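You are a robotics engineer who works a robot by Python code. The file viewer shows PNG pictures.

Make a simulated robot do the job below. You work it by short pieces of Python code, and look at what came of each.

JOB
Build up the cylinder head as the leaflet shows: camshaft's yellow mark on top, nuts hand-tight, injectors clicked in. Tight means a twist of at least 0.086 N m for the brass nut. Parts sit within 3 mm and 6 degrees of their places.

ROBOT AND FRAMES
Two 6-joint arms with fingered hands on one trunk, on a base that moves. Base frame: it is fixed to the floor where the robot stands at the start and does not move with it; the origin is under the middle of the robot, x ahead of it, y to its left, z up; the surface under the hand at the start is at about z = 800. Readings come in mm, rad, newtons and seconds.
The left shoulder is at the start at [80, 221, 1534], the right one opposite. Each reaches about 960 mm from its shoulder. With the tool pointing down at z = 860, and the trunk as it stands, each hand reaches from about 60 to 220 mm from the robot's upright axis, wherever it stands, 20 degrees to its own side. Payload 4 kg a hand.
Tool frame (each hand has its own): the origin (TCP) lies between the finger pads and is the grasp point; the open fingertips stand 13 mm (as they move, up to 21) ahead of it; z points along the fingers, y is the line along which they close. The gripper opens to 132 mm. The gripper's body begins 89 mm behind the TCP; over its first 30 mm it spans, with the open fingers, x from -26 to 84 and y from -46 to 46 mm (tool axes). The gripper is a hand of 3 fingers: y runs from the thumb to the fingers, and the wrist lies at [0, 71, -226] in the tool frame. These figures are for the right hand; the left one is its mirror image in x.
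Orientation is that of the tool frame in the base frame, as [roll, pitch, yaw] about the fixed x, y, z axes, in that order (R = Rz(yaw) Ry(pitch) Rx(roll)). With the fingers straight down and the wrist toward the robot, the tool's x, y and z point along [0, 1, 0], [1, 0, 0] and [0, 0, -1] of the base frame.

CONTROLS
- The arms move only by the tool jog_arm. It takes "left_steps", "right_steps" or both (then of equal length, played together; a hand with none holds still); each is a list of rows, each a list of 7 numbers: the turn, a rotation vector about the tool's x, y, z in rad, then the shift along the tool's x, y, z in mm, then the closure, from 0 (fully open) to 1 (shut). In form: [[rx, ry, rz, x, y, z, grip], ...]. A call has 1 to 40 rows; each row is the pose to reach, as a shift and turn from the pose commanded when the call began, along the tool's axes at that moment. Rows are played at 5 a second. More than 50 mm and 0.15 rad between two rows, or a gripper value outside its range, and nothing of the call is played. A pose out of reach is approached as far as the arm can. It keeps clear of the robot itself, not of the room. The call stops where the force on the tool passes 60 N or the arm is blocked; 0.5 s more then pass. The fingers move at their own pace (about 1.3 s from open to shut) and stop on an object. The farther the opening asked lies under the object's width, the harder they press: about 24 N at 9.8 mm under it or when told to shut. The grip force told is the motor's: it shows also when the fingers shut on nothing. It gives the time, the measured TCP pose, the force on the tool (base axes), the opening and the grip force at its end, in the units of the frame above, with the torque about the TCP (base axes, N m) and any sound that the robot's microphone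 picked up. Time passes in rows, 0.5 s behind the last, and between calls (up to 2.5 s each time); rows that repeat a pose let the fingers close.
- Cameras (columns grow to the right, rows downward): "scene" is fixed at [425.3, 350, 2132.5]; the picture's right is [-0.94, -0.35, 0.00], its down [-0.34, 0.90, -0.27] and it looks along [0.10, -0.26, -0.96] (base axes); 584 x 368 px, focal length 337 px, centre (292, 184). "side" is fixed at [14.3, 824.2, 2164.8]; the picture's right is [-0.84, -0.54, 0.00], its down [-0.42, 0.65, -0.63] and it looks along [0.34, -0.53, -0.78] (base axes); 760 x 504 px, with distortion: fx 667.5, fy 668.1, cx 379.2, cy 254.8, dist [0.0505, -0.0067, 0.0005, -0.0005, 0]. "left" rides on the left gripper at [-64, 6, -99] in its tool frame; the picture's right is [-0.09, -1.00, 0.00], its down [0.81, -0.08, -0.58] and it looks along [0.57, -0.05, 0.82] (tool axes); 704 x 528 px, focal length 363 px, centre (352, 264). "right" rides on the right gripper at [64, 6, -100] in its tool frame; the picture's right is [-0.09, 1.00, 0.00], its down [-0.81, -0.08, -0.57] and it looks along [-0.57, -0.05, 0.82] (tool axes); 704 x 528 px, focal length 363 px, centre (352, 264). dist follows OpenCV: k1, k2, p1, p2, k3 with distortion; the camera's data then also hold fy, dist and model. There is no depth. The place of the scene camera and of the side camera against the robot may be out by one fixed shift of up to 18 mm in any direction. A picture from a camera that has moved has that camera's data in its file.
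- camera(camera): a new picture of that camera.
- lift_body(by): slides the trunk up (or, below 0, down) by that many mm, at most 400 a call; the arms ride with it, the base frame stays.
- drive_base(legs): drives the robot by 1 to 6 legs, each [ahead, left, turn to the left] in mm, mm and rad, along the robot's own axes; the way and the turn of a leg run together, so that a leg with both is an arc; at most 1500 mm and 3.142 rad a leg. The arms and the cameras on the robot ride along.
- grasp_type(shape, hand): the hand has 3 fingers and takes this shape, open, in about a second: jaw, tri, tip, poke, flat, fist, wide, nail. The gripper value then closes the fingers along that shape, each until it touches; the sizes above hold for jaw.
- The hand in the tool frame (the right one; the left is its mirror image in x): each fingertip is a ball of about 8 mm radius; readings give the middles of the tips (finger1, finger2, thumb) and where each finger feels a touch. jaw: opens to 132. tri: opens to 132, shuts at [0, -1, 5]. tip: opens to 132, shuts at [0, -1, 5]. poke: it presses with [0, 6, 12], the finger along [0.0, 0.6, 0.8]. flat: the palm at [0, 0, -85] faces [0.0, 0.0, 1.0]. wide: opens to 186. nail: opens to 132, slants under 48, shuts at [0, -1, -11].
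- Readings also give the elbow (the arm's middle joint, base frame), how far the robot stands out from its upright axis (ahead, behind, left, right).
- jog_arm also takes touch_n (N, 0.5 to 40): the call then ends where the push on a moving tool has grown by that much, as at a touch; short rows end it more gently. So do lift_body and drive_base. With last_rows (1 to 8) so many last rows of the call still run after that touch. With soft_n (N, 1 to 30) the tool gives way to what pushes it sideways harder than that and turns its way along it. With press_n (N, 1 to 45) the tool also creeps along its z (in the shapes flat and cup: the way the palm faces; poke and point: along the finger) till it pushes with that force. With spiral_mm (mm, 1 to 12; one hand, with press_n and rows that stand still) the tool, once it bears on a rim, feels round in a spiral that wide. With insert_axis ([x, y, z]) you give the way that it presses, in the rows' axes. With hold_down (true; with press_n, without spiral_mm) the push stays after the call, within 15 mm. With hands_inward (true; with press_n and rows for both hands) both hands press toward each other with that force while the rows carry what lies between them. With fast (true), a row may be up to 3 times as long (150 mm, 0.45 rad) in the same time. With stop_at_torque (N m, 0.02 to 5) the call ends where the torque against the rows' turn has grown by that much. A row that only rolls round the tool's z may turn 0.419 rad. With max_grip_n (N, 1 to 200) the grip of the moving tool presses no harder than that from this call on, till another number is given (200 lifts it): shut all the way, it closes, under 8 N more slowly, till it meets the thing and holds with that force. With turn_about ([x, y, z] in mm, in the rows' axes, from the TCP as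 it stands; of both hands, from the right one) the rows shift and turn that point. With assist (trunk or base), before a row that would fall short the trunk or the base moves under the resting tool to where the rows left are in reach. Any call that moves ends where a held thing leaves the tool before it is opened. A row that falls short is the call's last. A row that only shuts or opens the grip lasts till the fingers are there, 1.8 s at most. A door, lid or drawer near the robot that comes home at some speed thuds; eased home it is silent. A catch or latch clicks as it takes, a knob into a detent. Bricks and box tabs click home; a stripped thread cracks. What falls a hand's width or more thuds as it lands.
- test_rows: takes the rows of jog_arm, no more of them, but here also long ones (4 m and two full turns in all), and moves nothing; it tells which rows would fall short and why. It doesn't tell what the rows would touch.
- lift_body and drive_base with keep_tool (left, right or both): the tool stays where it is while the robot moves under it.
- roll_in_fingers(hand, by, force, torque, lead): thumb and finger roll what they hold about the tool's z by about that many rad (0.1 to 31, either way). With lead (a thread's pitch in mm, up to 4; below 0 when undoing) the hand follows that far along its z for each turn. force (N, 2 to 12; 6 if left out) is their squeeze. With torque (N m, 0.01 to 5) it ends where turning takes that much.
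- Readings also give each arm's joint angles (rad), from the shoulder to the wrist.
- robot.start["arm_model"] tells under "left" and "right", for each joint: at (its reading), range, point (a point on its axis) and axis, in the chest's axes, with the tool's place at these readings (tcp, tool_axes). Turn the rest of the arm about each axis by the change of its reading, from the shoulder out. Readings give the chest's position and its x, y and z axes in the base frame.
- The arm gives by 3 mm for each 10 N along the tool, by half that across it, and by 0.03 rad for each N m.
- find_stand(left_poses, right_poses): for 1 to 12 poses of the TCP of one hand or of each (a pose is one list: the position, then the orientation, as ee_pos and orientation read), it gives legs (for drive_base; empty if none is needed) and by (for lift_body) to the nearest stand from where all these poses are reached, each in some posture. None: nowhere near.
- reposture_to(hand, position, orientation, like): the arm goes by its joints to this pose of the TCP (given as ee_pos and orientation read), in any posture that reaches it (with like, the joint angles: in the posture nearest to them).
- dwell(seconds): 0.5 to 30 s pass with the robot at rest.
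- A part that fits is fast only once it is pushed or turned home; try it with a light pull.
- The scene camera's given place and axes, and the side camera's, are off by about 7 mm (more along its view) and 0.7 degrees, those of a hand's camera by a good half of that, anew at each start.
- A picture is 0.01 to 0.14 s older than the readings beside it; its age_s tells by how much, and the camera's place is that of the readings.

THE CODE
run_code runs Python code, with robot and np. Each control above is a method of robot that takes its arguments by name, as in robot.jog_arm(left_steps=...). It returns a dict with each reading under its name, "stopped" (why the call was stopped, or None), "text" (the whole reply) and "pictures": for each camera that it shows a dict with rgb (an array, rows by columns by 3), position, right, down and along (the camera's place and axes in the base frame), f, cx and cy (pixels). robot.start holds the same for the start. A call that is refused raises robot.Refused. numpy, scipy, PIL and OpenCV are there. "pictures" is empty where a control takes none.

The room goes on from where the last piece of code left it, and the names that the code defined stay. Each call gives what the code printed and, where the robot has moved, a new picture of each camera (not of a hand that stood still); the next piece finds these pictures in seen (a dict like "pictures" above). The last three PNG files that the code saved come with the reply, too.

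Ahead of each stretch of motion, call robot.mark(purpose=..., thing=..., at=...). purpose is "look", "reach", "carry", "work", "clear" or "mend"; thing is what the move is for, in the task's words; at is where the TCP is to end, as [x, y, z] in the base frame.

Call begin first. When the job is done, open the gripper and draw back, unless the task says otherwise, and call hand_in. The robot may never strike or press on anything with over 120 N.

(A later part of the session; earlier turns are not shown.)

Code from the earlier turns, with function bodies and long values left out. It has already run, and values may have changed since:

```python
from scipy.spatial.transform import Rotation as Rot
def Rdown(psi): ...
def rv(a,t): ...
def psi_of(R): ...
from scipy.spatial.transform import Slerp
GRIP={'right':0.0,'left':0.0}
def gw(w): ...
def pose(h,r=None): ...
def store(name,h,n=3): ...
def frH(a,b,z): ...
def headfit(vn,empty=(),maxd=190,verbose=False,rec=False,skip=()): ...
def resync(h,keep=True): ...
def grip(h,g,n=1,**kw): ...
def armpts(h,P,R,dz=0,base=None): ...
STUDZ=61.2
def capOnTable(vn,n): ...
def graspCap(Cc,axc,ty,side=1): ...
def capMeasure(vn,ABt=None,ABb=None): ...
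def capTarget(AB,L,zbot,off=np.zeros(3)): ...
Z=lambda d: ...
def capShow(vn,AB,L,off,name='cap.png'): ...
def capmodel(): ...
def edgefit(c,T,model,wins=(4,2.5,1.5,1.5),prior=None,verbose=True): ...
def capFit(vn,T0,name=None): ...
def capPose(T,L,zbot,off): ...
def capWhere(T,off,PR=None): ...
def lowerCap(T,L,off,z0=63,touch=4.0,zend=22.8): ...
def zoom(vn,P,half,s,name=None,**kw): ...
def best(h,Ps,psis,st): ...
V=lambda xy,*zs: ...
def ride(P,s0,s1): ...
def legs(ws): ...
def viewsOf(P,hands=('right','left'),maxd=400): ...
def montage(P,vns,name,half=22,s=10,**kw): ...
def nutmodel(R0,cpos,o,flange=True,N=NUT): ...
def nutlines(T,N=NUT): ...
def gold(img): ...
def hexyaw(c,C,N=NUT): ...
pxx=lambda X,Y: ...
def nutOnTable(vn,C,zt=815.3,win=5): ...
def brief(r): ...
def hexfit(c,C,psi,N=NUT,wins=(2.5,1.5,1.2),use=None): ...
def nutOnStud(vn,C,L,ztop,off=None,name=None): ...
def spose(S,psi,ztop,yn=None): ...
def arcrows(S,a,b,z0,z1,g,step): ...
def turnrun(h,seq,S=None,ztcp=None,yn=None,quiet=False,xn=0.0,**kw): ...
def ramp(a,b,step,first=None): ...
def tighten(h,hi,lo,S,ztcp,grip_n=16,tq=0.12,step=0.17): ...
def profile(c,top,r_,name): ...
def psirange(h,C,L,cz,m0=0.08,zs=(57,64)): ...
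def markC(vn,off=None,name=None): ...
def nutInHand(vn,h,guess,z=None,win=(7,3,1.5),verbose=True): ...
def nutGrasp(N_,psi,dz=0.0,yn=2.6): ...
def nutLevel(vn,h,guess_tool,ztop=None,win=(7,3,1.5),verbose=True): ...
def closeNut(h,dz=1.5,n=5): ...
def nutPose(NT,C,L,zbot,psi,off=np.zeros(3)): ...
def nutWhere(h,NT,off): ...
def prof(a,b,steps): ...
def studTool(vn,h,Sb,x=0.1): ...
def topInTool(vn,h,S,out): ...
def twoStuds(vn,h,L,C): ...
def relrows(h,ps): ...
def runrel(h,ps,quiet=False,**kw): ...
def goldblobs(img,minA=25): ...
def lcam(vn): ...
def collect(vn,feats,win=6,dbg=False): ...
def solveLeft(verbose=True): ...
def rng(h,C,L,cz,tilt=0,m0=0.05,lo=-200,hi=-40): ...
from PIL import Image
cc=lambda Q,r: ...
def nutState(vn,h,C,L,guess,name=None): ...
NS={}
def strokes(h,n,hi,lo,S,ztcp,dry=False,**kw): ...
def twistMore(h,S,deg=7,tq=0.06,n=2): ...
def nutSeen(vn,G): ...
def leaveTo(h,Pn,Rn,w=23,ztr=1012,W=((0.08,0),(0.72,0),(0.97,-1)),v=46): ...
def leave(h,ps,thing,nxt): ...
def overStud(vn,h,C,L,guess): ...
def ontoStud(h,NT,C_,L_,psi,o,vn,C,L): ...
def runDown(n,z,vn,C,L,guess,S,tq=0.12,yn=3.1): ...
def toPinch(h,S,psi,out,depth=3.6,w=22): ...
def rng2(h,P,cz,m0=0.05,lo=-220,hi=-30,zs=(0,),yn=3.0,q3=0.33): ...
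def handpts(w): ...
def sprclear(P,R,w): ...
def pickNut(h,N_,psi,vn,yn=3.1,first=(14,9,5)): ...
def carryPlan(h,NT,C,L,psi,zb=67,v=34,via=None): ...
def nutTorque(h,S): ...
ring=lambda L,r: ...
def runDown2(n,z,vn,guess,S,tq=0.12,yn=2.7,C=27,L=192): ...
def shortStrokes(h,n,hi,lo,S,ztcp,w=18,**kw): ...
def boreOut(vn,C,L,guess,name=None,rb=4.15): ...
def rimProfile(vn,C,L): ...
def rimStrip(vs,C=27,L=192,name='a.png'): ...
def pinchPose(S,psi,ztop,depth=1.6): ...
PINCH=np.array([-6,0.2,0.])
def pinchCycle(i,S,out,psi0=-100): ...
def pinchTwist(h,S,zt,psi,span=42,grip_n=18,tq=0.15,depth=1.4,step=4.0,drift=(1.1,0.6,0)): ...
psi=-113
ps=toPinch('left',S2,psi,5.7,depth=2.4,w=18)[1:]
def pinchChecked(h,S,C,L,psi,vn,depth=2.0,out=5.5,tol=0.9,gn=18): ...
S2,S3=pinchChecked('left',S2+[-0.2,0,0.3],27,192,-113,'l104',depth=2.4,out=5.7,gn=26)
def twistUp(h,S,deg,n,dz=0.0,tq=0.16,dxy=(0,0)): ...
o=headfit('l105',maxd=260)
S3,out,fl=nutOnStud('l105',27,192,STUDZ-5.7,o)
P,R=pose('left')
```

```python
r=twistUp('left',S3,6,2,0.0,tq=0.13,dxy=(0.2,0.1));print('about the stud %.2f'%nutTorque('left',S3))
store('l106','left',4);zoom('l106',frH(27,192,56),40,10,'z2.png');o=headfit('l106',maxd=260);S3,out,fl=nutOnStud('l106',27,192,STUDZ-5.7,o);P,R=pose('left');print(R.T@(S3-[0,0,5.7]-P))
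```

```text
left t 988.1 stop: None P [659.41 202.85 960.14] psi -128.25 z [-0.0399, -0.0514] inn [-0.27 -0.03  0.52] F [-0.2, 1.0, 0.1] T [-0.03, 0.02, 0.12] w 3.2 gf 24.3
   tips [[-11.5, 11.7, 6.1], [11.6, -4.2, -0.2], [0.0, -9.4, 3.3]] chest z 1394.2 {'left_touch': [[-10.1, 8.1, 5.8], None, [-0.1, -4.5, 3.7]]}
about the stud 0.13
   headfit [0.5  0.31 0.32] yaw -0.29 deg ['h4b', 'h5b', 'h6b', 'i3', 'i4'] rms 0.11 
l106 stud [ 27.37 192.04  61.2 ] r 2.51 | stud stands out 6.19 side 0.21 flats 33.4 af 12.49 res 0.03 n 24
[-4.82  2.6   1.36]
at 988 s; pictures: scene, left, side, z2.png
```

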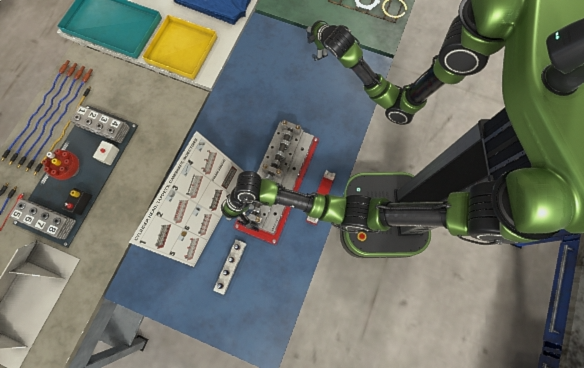

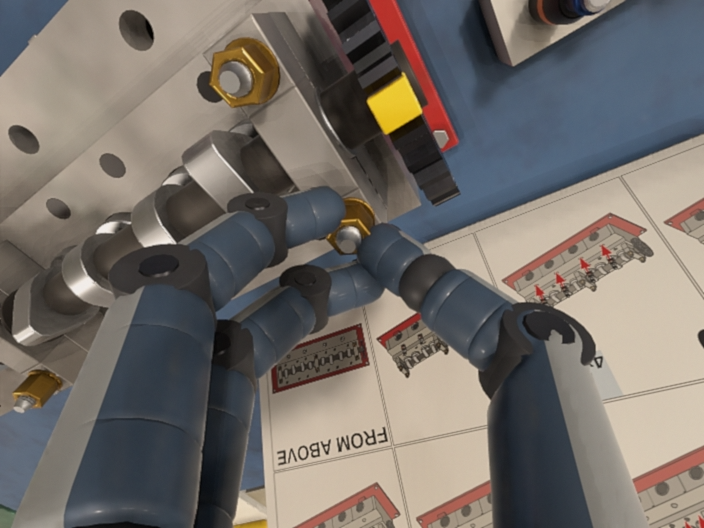

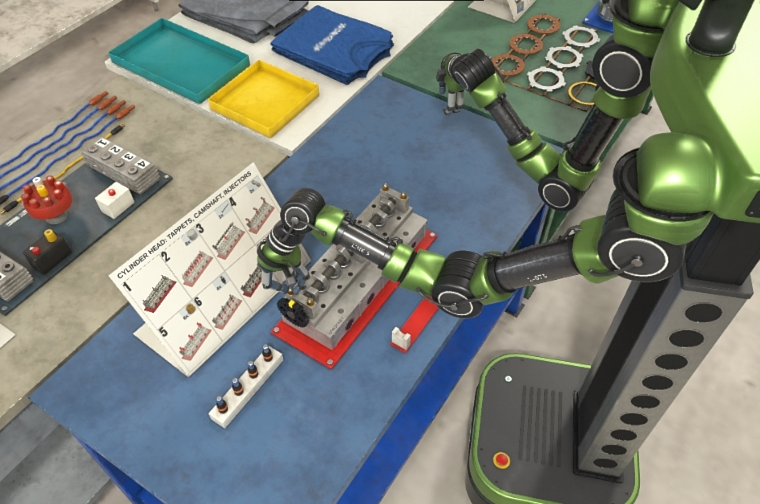

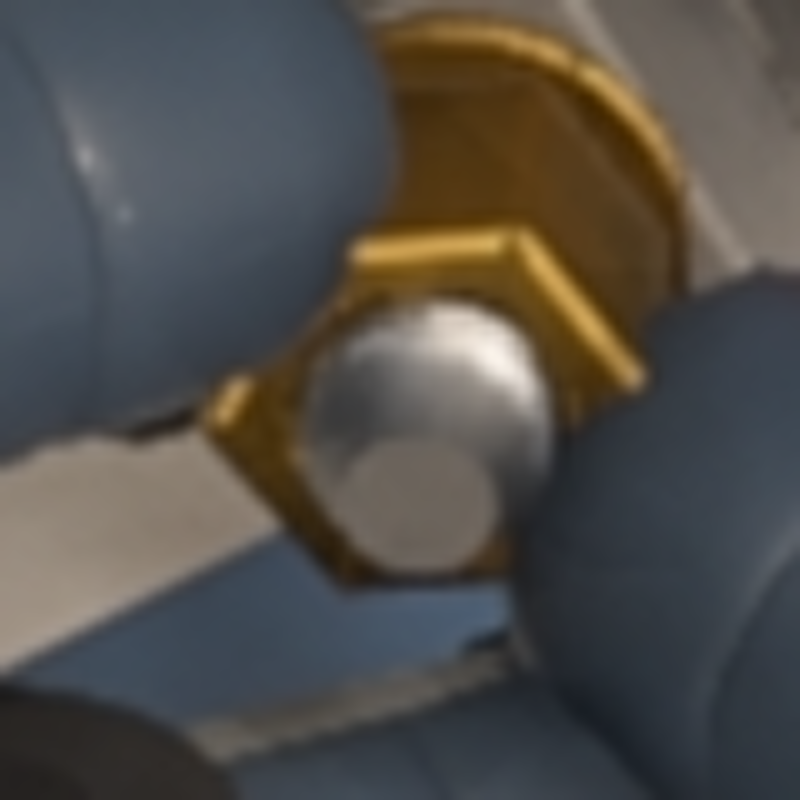

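```python
r=twistUp('left',S3,3.2,1,0.0,tq=0.10);print('about the stud %.2f'%nutTorque('left',S3))
store('l107','left',6);o=headfit('l107',maxd=260);S3,out,fl=nutOnStud('l107',27,192,STUDZ-5.7,o);markC('l107',o)
```

```text
left t 988.8 stop: None P [659.42 202.57 960.03] psi -131.43 z [-0.0427, -0.049] inn [ 0.28  0.09 -0.43] F [2.0, 1.2, -0.1] T [-0.03, 0.02, 0.09] w 3.4 gf 24.4
   tips [[-12.4, 12.2, 5.2], [11.6, -4.2, -0.2], [0.0, -9.4, 3.3]] chest z 1394.2 {'left_touch': [[-8.2, 7.9, 5.2], None, [0.1, -4.0, 3.0]]}
about the stud 0.10
   headfit [ 1.14 -0.23 -0.08] yaw -0.08 deg ['h4b', 'h5a', 'h5b', 'h6b', 'i3', 'i4'] rms 0.15 
l107 stud [ 27.41 191.96  61.2 ] r 2.51 | stud stands out 6.26 side 0.19 flats 33.0 af 12.51 res 0.05 n 22
l107 mark turned by -2.75 deg (miss 1.1 px, area 1839)
at 989 s; pictures: scene, left, side
```

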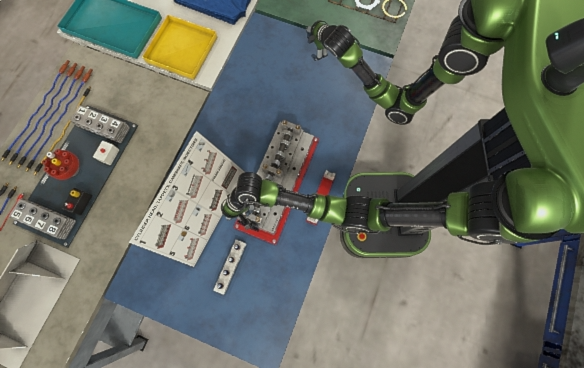

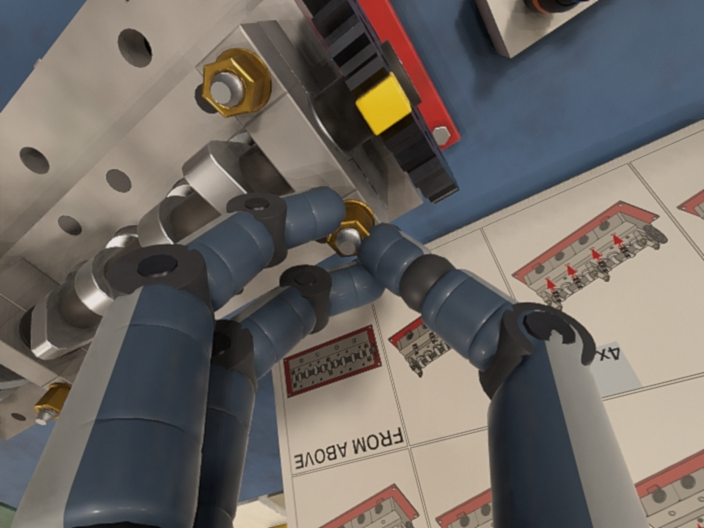

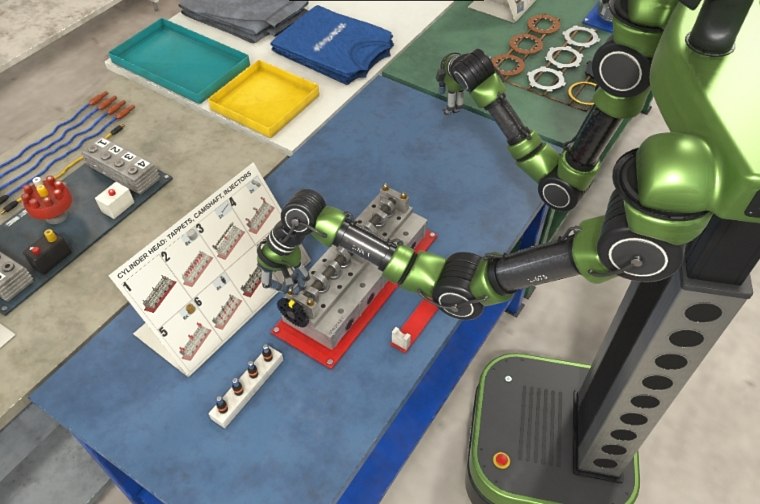

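```python
r=twistUp('left',S3,4.0,1,0.0,tq=0.14,dxy=(0.3,0.2));print('about the stud %.2f'%nutTorque('left',S3))
store('l108','left',6);o=headfit('l108',maxd=260);S3,out,fl=nutOnStud('l108',27,192,STUDZ-5.7,o);markC('l108',o)
ims=[zoom(v,frH(27,192,56),30,8) for v in('l101','l105','l107','l108')]
Image.fromarray(np.vstack([np.hstack(ims[:2]),np.hstack(ims[2:])])).save('a.png')
```

```text
left t 989.5 stop: None P [659.38 202.45 959.92] psi -135.38 z [-0.047, -0.0456] inn [-1.18  0.03 -0.47] F [-1.2, 1.5, 0.4] T [-0.02, 0.04, 0.08] w 3.5 gf 23.9
   tips [[-12.4, 12.2, 5.2], [11.6, -4.2, -0.2], [0.0, -9.4, 3.3]] chest z 1394.2 {'left_touch': [[-9.4, 7.4, 4.9], None, [-1.0, -3.7, 2.9]]}
about the stud 0.09
   headfit [ 1.43 -0.39  0.07] yaw -0.22 deg ['h4b', 'h5a', 'h5b', 'h6b', 'i3', 'i4'] rms 0.22 
l108 stud [ 27.16 191.79  61.2 ] r 2.51 | stud stands out 6.28 side 0.06 flats 32.1 af 12.52 res 0.07 n 24
l108 mark turned by -3.00 deg (miss 0.7 px, area 1876)
at 990 s; pictures: scene, left, side, a.png
```

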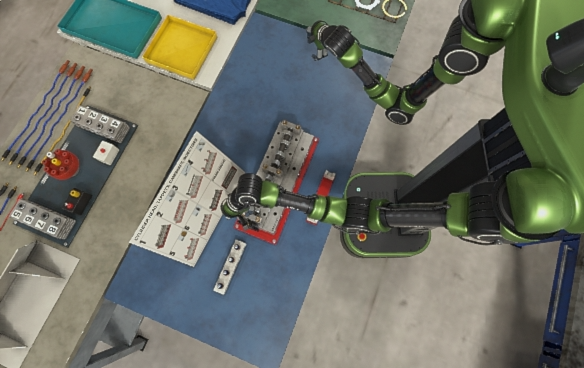

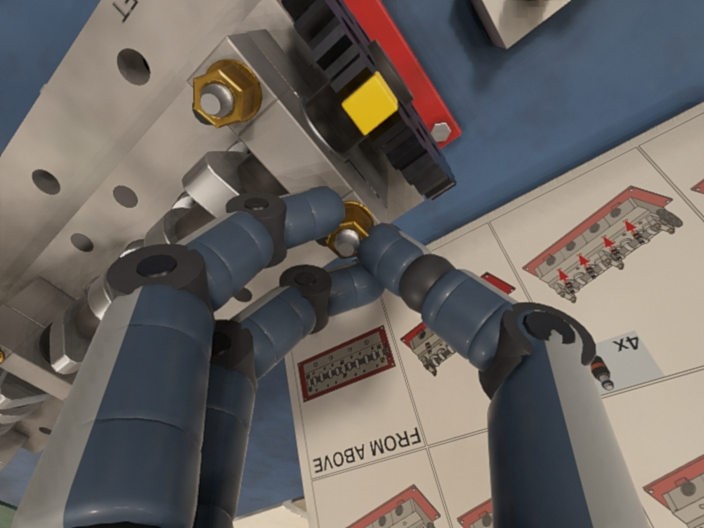

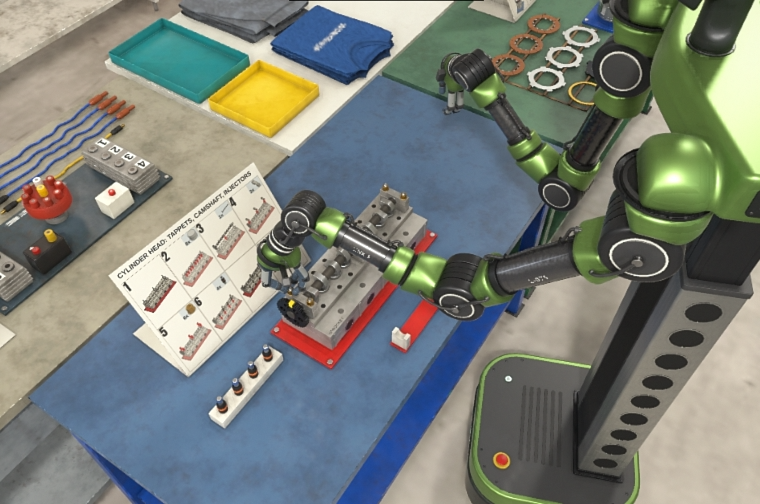

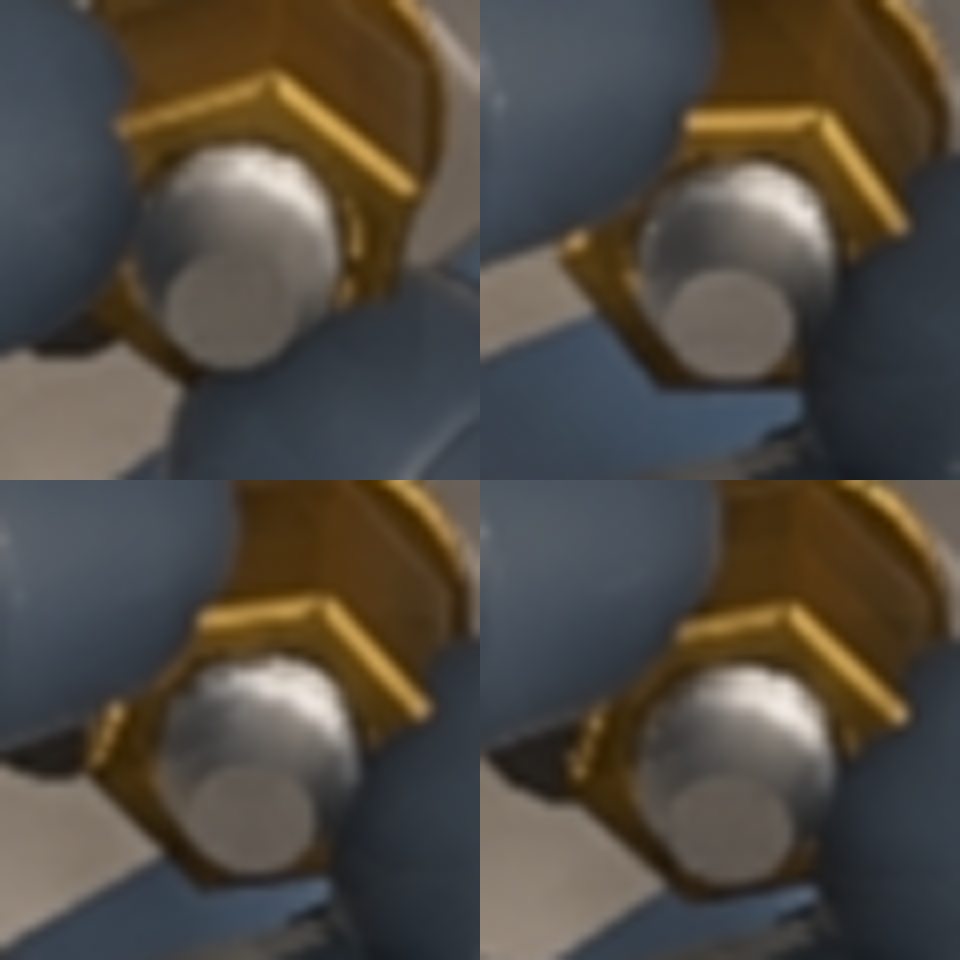

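```python
robot.mark(purpose='clear',thing='brass nut',at=[float(x) for x in pose('left')[0]])
r=grip('left',gw(22))
S2,out,fl=nutState('l109','left',27,192,5.8,'z.png');nutOnStud('l109',-27,192,STUDZ-5.7,NS['o']);markC('l109',NS['o'])
for v in('l102','l103','l104'):
    o=headfit(v,maxd=260);nutOnStud(v,27,192,STUDZ-5.8,o);nutOnStud(v,-27,192,STUDZ-5.7,o)
```

```text
left t 990.9 stop: None P [659.31 202.42 959.92] psi -135.38 z [-0.0469, -0.0454] inn [-0.45 -0.19  0.06] F [0.1, -0.4, -0.8] T [-0.04, 0.03, -0.01] w 22.9 gf 0.2
   tips [[-12.0, 19.0, 5.3], [11.4, 18.1, 4.1], [-0.2, -19.7, 3.6]] chest z 1394.2 {'left_mean force': [-0.53, 0.62, 0.12], 'right_mean force': [0.06, 0.02, -0.12]}
   headfit [ 0.91  0.29 -0.27] yaw -0.09 deg ['h4b', 'h5b', 'h6a', 'h6b', 'i3', 'i4'] rms 0.33 
l109 stud [ 27.27 191.93  61.2 ] r 2.47 | stud stands out 5.64 side 0.10 flats 33.3 af 13.17 res 0.03 n 34
l109 stud [-27.1  192.06  61.2 ] r 2.50 | stud stands out 5.71 side 0.26 flats 37.8 af 12.88 res 0.04 n 34
l109 mark turned by -3.00 deg (miss 1.0 px, area 1872)
   headfit [ 0.58 -0.35 -0.35] yaw -0.01 deg ['h4a', 'h4b', 'h5b', 'h6a', 'h6b', 'i3', 'i4'] rms 1.36 
l102 stud [ 27.15 191.89  61.2 ] r 2.47 | stud stands out 5.78 side 0.04 flats 36.9 af 12.94 res 0.06 n 34
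l102 stud [-27.16 191.94  61.2 ] r 2.52 | stud stands out 5.74 side 0.20 flats 37.2 af 12.85 res 0.07 n 35
   headfit [ 0.56 -0.01 -1.22] yaw 0.10 deg ['h4b', 'h5b', 'h6b'] rms 0.08 
l103 stud [ 27.76 191.78  61.2 ] r 2.50 | stud stands out 5.84 side 0.15 flats 36.5 af 12.90 res 0.08 n 42
l103 stud [-26.72 191.64  61.2 ] r 2.51 | stud stands out 6.02 side 0.02 flats 37.2 af 12.69 res 0.05 n 40
   headfit [ 0.85  0.07 -0.62] yaw -0.02 deg ['h4b', 'h5b', 'h6b'] rms 0.06 
l104 stud [ 27.76 191.8   61.2 ] r 2.50 | stud stands out 5.67 side 0.13 flats 36.8 af 13.01 res 0.06 n 42
l104 stud [-26.7  191.79  61.2 ] r 2.50 | stud stands out 5.84 side 0.07 flats 36.8 af 12.77 res 0.06 n 36
at 991 s; pictures: scene, left, side, z.png
```

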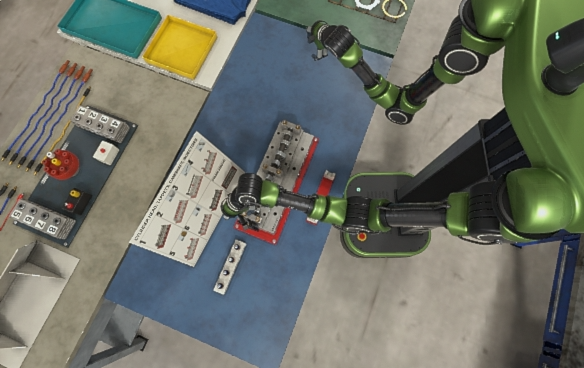

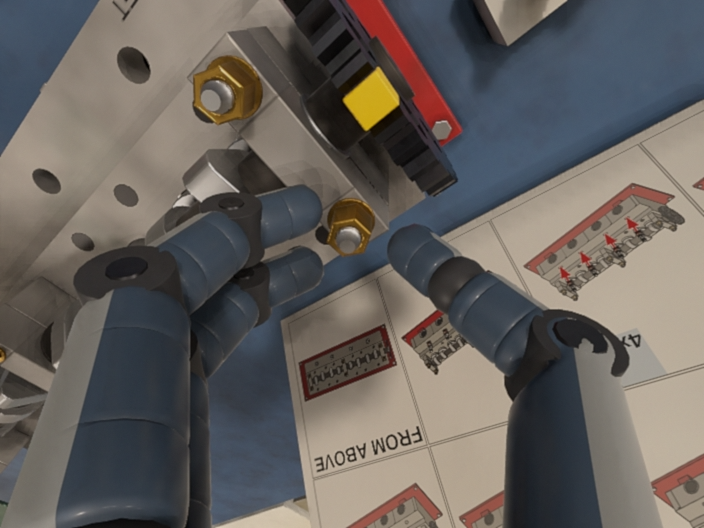

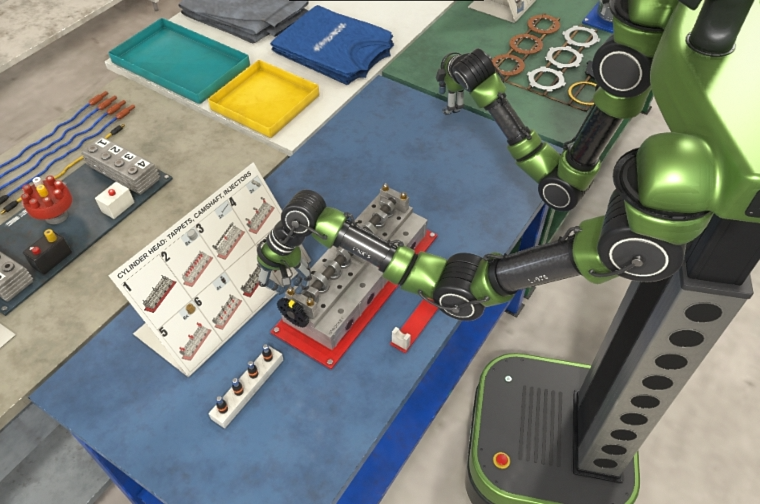

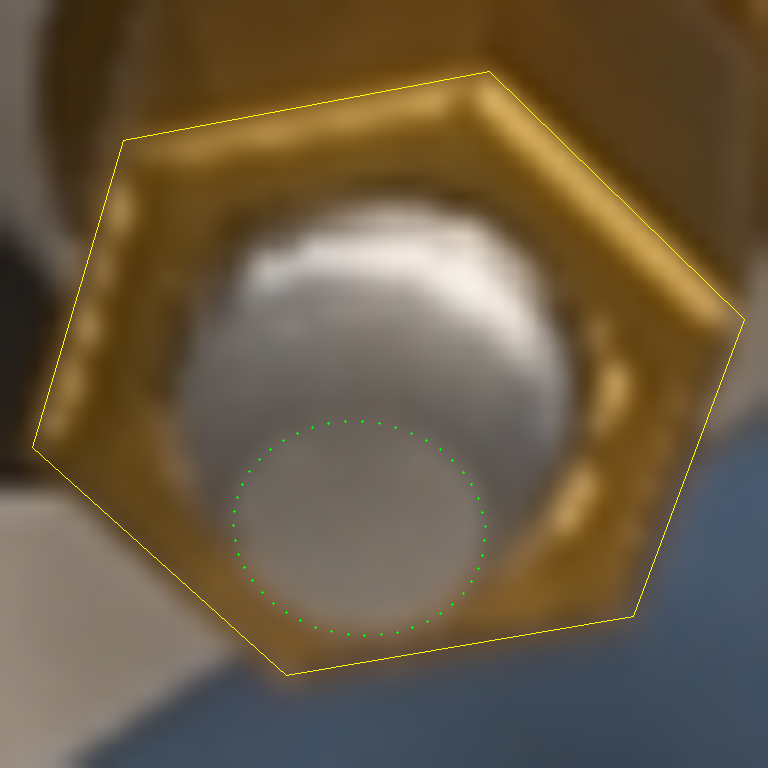

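```python
PINCH=np.array([6,-0.3,0.])
Sx=np.r_[S2[0]-0.3,S2[1],964.1]
P,R=pose('left');Q=Sx-[0,0,5.7];a=R.T@(Q-P)
Pn,Rn=pinchPose(Sx,-131,Q[2],2.7)
Pm=(P+Pn)/2;Rm=Slerp([0,1],Rot.from_matrix([R,Rn]))(0.5).as_matrix()
ps=[(Pm,Rm,gw(21.9)),(Pn,Rn,gw(22))];ps=[(p,r_,gw(22)) for p,r_,g in ps]
print([round(float(sprclear(p[0],p[1],22)),1) for p in ps],[(w,a,round(float(sprclear(*pinchPose(Sx,a,Q[2],2.7),w)),1)) for w in(13,6) for a in(-118,-121,-124)])
robot.mark(purpose='work',thing='brass nut',at=[float(x) for x in Pn])
r=runrel('left',ps)
S2,out,fl=nutState('l110','left',27,192,5.7,'z.png');P,R=pose('left');print(S2,R.T@(S2-[0,0,5.7]-P),sprclear(P-NS['o'],R,22))
```

```text
[5.9, 1.2] [(13, -118, 0.3), (13, -121, 0.8), (13, -124, 1.4), (6, -118, 2.1), (6, -121, 2.6), (6, -124, 3.1)]
left t 991.7 stop: None P [649.4  207.32 960.96] psi -131.08 z [-0.0448, -0.0529] inn [ 0.61  0.03 -0.57] F [-0.1, 0.2, -0.5] T [-0.04, 0.0, -0.02] w 23.0 gf 0.1
   tips [[-12.0, 19.0, 5.3], [12.2, 18.8, 4.8], [-0.2, -19.7, 3.6]] chest z 1394.2 {}
   headfit [0.1  0.22 0.13] yaw 0.22 deg ['h4b', 'h5b', 'h6a', 'h6b', 'i3', 'i4'] rms 0.27 
l110 stud [ 27.7  191.75  61.2 ] r 2.52 | stud stands out 5.58 side 0.05 flats 34.2 af 13.24 res 0.05 n 41
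[653.89 203.34 964.46] [ 5.99 -0.11  2.2 ] 1.3810584995281694
at 992 s; pictures: scene, left, side, z.png
```

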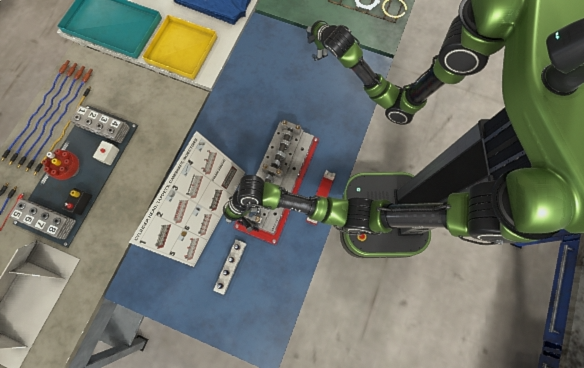

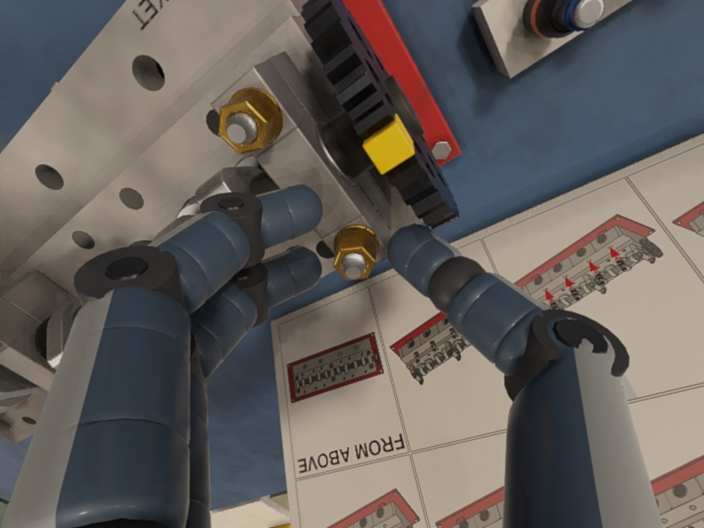

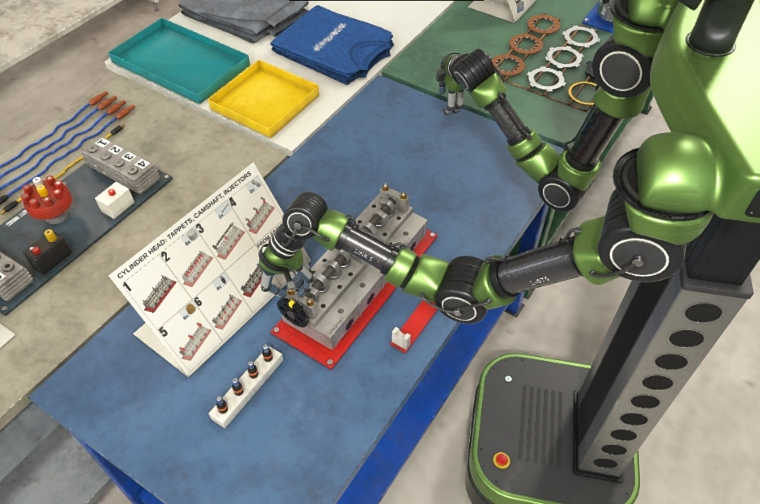

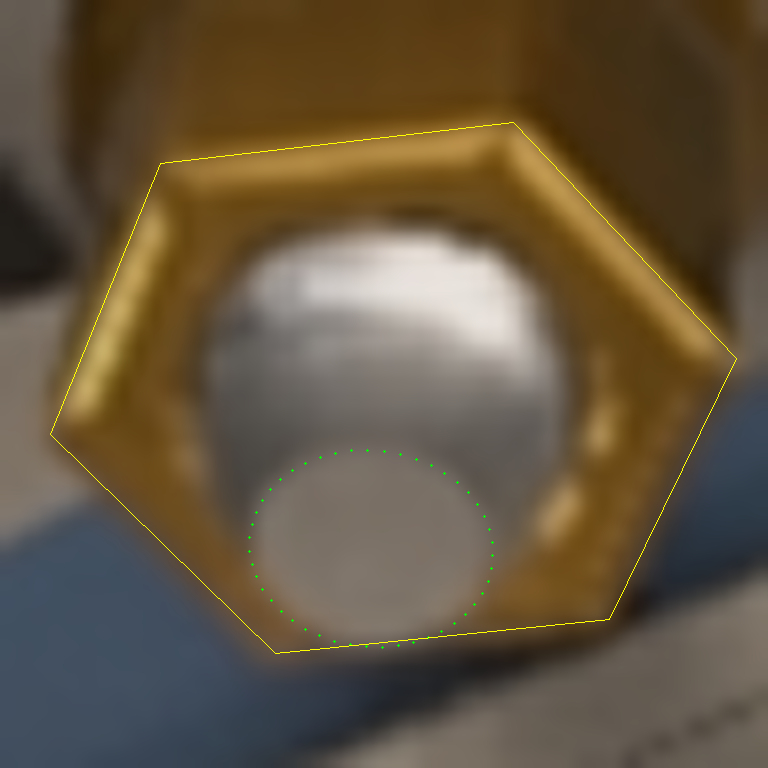

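```python
Q=S2-[0,0,5.7];P,R=pose('left')
ps=[(P,R,gw(12))]+[pinchPose(S2,a,Q[2],2.9)+(gw(12),) for a in(-125,-120)];ps.append(ps[-1][:2]+(1.0,))
r=runrel('left',ps,max_grip_n=18);brief(r)
store('l111','left',4);o=headfit('l111',maxd=260);S3,out,fl=nutOnStud('l111',27,192,STUDZ-5.7,o);P,R=pose('left');print(R.T@(S3-[0,0,5.7]-P));markC('l111',o)
```

```text
left t 994.0 stop: None P [648.45 206.23 961.34] psi -120.02 z [-0.0345, -0.0606] inn [-0.38  0.59 -1.26] F [1.9, 4.6, -0.1] T [-0.01, -0.02, 0.02] w 11.4 gf 17.5
   tips [[-12.7, 3.2, 0.3], [12.2, 10.8, 3.6], [-0.1, -10.8, 2.3]] chest z 1395.7 {'left_touch': [None, [8.1, 7.0, 3.9], [3.6, -6.0, 3.7]]}
['clock: 994.0', "left joints allow a turn about the tool's z of: [0.524, -1.396]"]
   headfit [ 0.68 -0.62  0.75] yaw 0.10 deg ['h4b', 'h5b', 'h6b', 'i3', 'i4'] rms 0.09 
l111 stud [ 27.58 191.86  61.2 ] r 2.51 | stud stands out 6.04 side 0.03 flats 33.9 af 12.57 res 0.04 n 24
[6.92 0.04 1.97]
l111 mark turned by -2.00 deg (miss 1.0 px, area 1496)
at 994 s; pictures: scene, left, side
```

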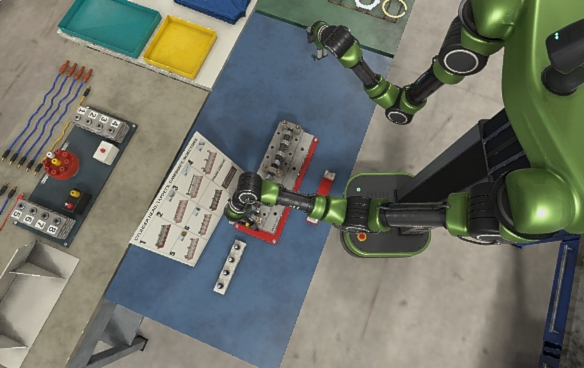

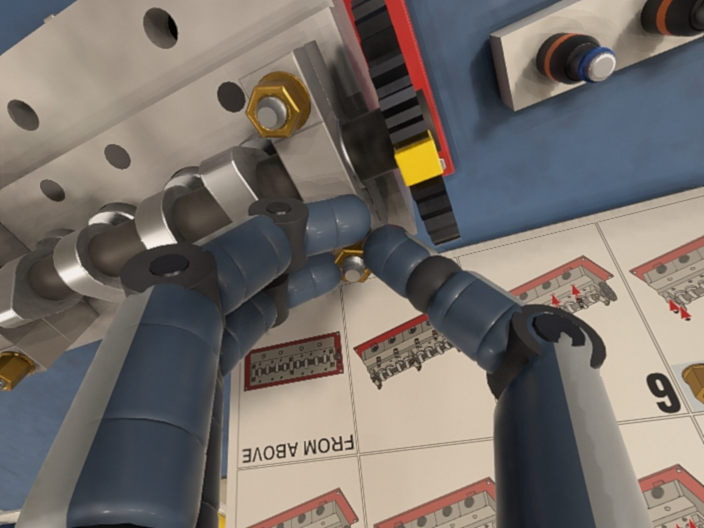

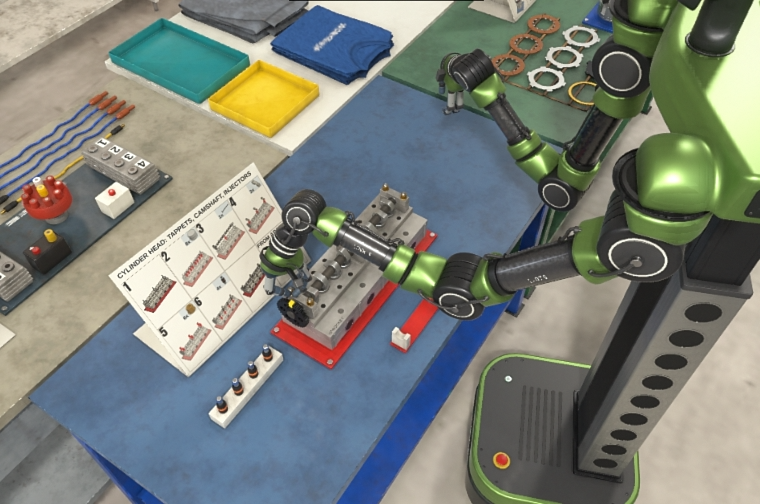

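```python
r=twistUp('left',S3,13,4,0.3,tq=0.15,dxy=(0.6,0.2));print('about the stud %.2f'%nutTorque('left',S3))
store('l112','left',4);zoom('l112',frH(27,192,56),40,10,'z2.png');o=headfit('l112',maxd=260);S3,out,fl=nutOnStud('l112',27,192,STUDZ-5.7,o);P,R=pose('left');print(R.T@(S3-[0,0,5.7]-P))
```

```text
left t 995.3 stop: None P [649.61 207.72 961.5 ] psi -132.98 z [-0.0488, -0.0508] inn [-1.64  0.21 -0.56] F [-1.1, 5.0, -0.6] T [-0.03, 0.04, 0.1] w 9.5 gf 18.2
   tips [[-11.8, 1.1, -0.4], [11.8, 12.0, 4.5], [-0.4, -9.6, 2.3]] chest z 1395.7 {'left_touch': [None, [8.6, 6.9, 4.6], [3.7, -6.2, 2.0]]}
about the stud 0.08
   headfit [ 1.52 -1.13  0.6 ] yaw -0.15 deg ['h4b', 'h5b', 'i3', 'i4'] rms 0.21 
l112 stud [ 27.19 191.92  61.2 ] r 2.56 | stud stands out 5.43 side 0.05 flats 33.0 af 13.07 res 0.06 n 26
[7.59 0.35 2.29]
at 995 s; pictures: scene, left, side, z2.png
```

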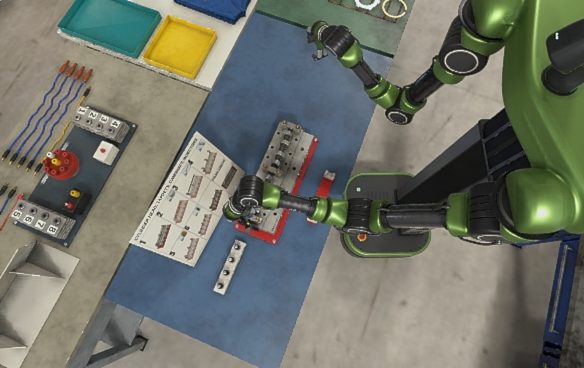

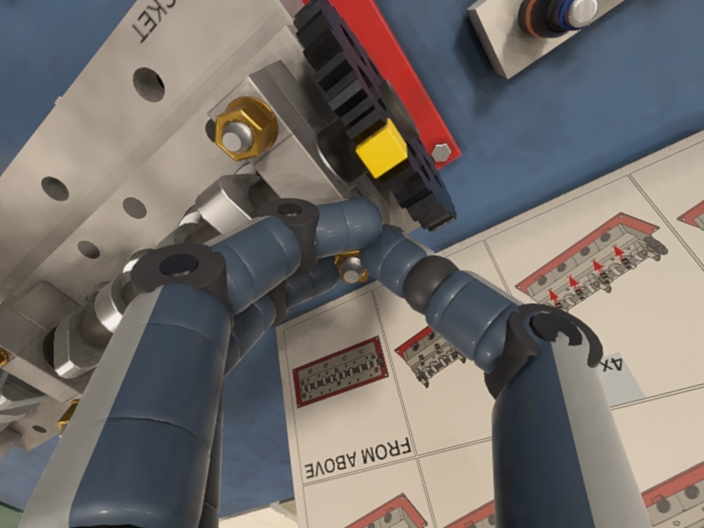

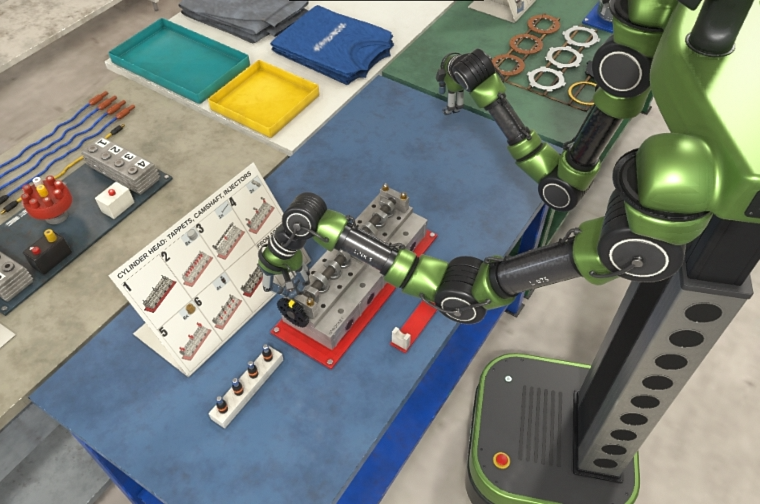

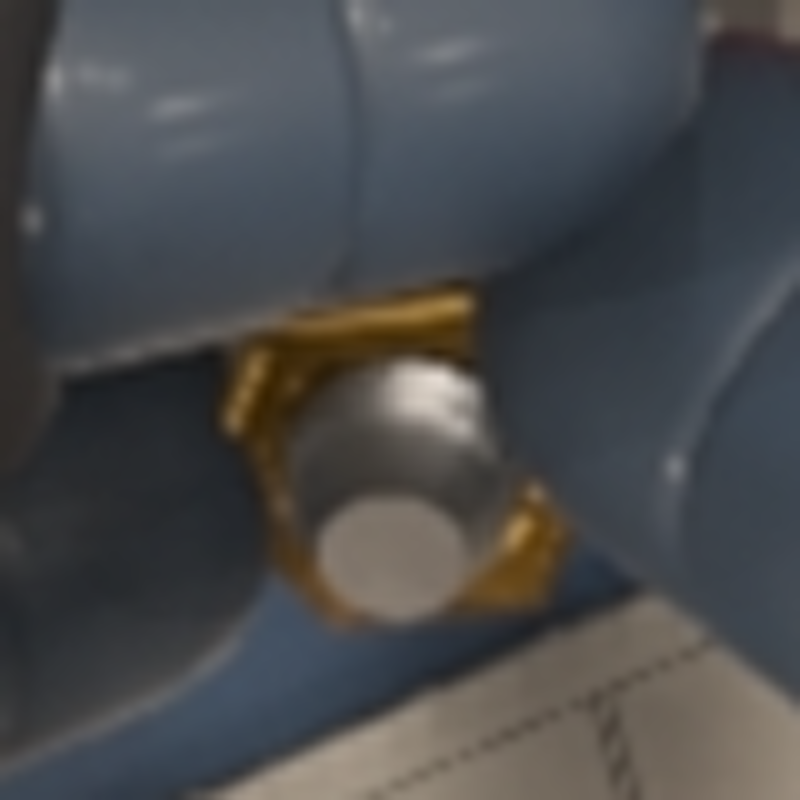

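```python
P1,R1=pose('left');ex=Rdown(psi_of(R1))[:,0];ps=[]
for a,s in((-4,0.7),(-7,1.3),(-4,1.5),(-1,1.6),(1,1.7)):
    Zr=rv([0,0,1],-np.radians(a));Q=np.r_[S3[:2],P1[2]];ps.append((Q+Zr@(P1-Q)+ex*s+np.array([0.3,0.3,0])*s/1.7,Zr@R1,1.0))
r=runrel('left',ps);print('about the stud %.2f'%nutTorque('left',S3))
store('l113','left',4);zoom('l113',frH(27,192,56),40,10,'z2.png');o=headfit('l113',maxd=260);S3,out,fl=nutOnStud('l113',27,192,STUDZ-5.7,o);P,R=pose('left');print(R.T@(S3-[0,0,5.7]-P))
```

```text
left t 996.8 stop: None P [648.72 207.3  961.18] psi -133.90 z [-0.0508, -0.0512] inn [-2.52  1.41 -1.3 ] F [-3.0, 5.9, 0.0] T [0.03, 0.01, 0.14] w 9.6 gf 18.2
   tips [[-11.8, 1.1, -0.4], [11.9, 12.0, 3.1], [-0.4, -9.6, 2.3]] chest z 1395.0 {'left_touch': [None, [9.9, 8.6, 4.3], [4.0, -6.0, 2.5]]}
about the stud 0.12
   headfit [ 0.17 -1.4  -0.14] yaw -0.22 deg ['h4b', 'h5b', 'i3', 'i4'] rms 0.17 
l113 stud [ 27.7  191.36  61.2 ] r 2.55 | stud stands out 5.65 side 0.05 flats 34.4 af 12.86 res 0.06 n 25
[7.91 0.48 2.73]
at 997 s; pictures: scene, side, z2.png
```

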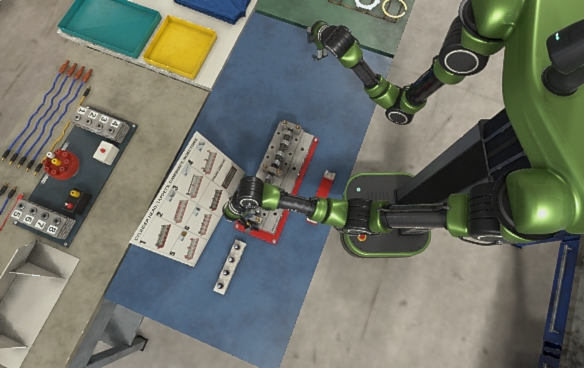

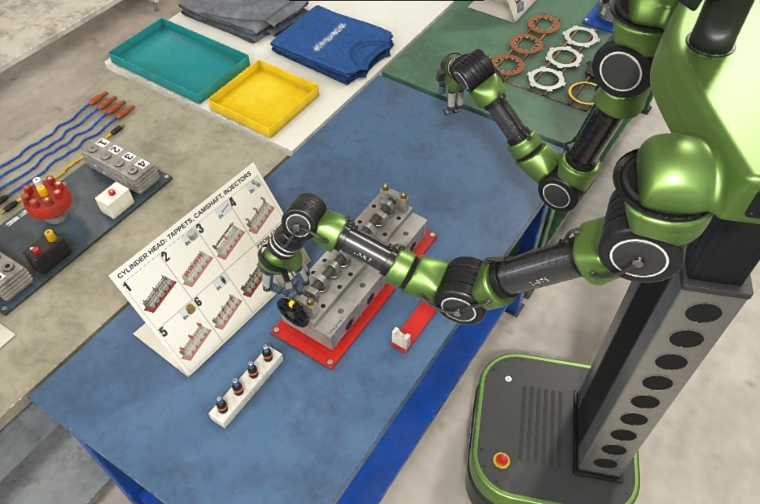

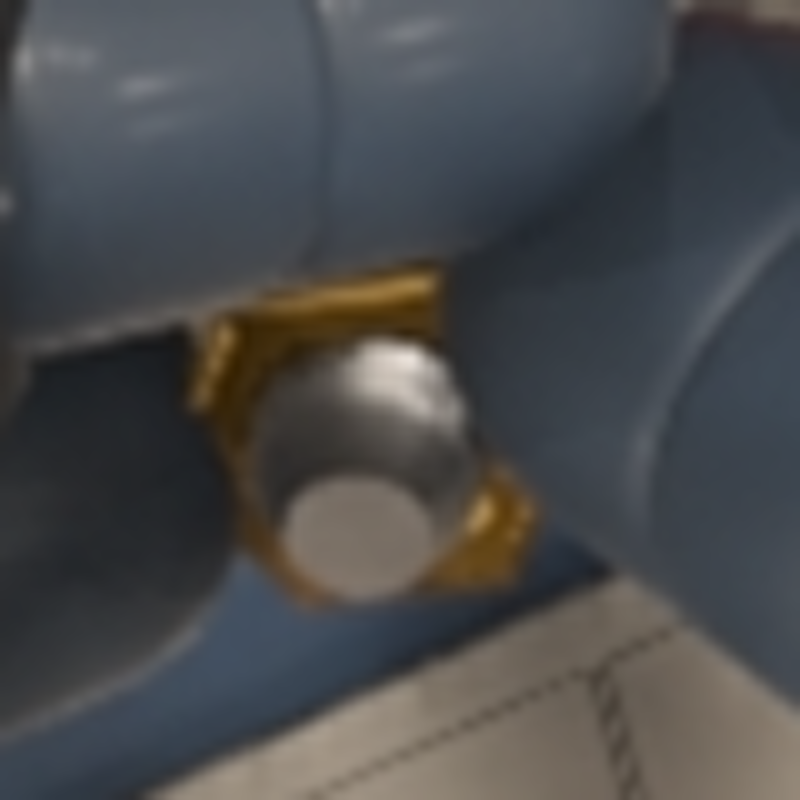

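```python
r=twistUp('left',S3,1.5,1,0.0,tq=0.2) if False else grip('left',1.0,n=2,max_grip_n=23);print('about the stud %.2f'%nutTorque('left',S3))
store('l114','left',4);zoom('l114',frH(27,192,56),40,10,'z2.png');o=headfit('l114',maxd=260);S3,out,fl=nutOnStud('l114',27,192,STUDZ-5.7,o);P,R=pose('left');print(R.T@(S3-[0,0,5.7]-P))
```

```text
left t 997.2 stop: None P [648.72 207.48 961.03] psi -133.89 z [-0.0513, -0.0519] inn [-0.02  1.14 -0.95] F [-2.3, 5.9, 0.0] T [0.0, 0.02, 0.1] w 9.0 gf 23.6
   tips [[-12.2, -1.3, -1.1], [11.9, 12.0, 3.1], [-0.4, -9.6, 2.3]] chest z 1395.0 {'left_mean force': [-2.66, 5.88, -0.37], 'left_touch': [None, [9.2, 7.7, 3.7], [3.9, -6.6, 2.3]], 'right_mean force': [0.08, 0.04, -0.01]}
about the stud 0.08
   headfit [ 0.14 -1.39 -0.45] yaw -0.09 deg ['h4b', 'h5b', 'i3', 'i4'] rms 0.15 
l114 stud [ 27.82 191.3   61.2 ] r 2.56 | stud stands out 5.53 side 0.10 flats 34.7 af 12.93 res 0.07 n 26
[8.13 0.57 2.9 ]
at 997 s; pictures: scene, side, z2.png
```

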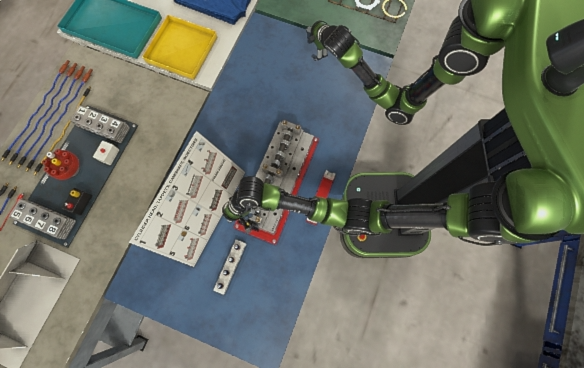

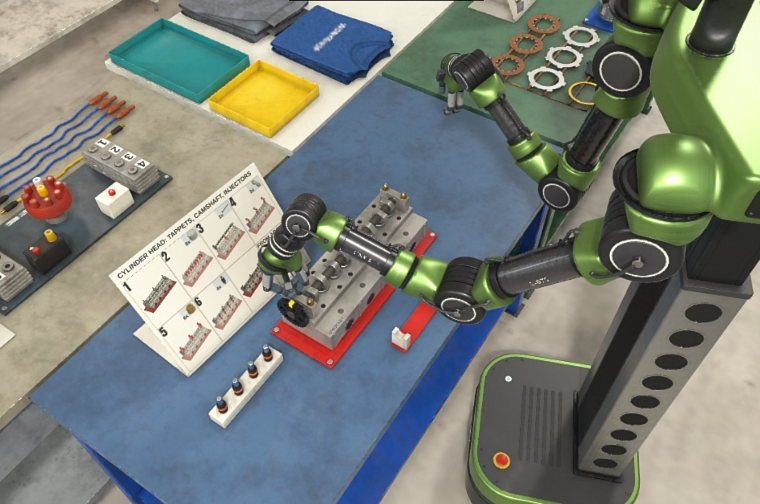

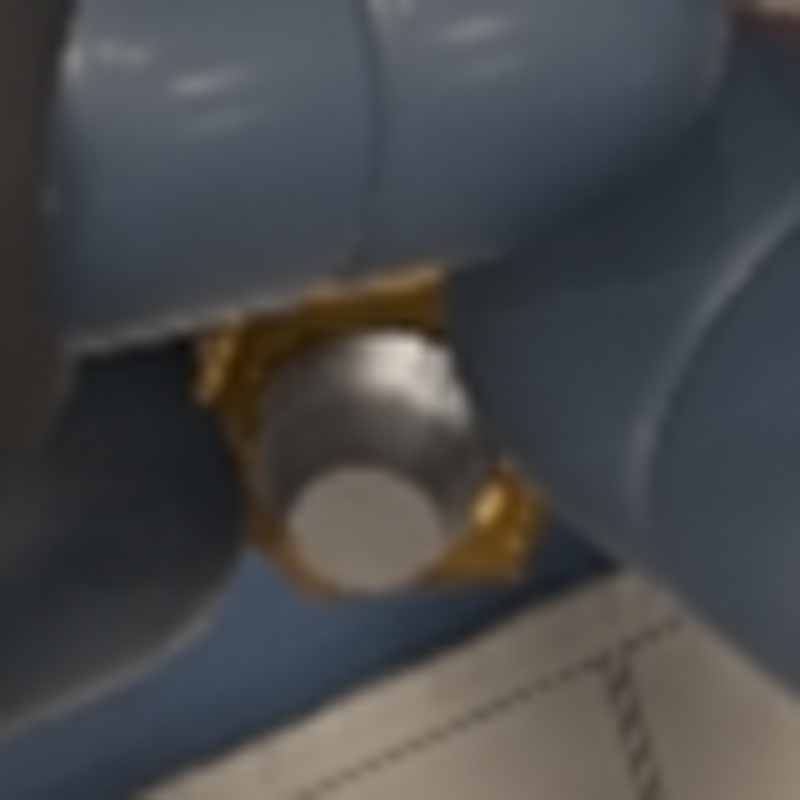

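```python
r=twistUp('left',S3,4.5,2,0.0,tq=0.05,dxy=(0.4,-0.4));print('about the stud %.2f'%nutTorque('left',S3))
store('l115','left',4);zoom('l115',frH(27,192,56),40,10,'z2.png');o=headfit('l115',maxd=260);S3,out,fl=nutOnStud('l115',27,192,STUDZ-5.7,o);P,R=pose('left');print(R.T@(S3-[0,0,5.7]-P))
```

```text
left t 998.0 stop: None P [649.39 210.31 960.68] psi -138.27 z [-0.0567, -0.0478] inn [-0.95  2.84 -1.41] F [-4.0, 6.3, 1.3] T [0.01, 0.03, 0.13] w 8.9 gf 23.5
   tips [[-12.2, -1.3, -1.1], [11.9, 12.0, 3.1], [0.3, -9.0, 1.8]] chest z 1395.0 {'left_touch': [None, [10.1, 6.6, 3.6], [4.2, -6.0, 1.7]]}
about the stud 0.14
   headfit [ 0.9   0.6  -0.35] yaw -0.40 deg ['h4b', 'h5b', 'i3', 'i4'] rms 0.22 
l115 stud [ 27.27 191.72  61.2 ] r 2.54 | stud stands out 5.71 side 0.00 flats 29.6 af 13.06 res 0.05 n 24
[8.18 0.58 2.43]
at 998 s; pictures: scene, left, side, z2.png
```

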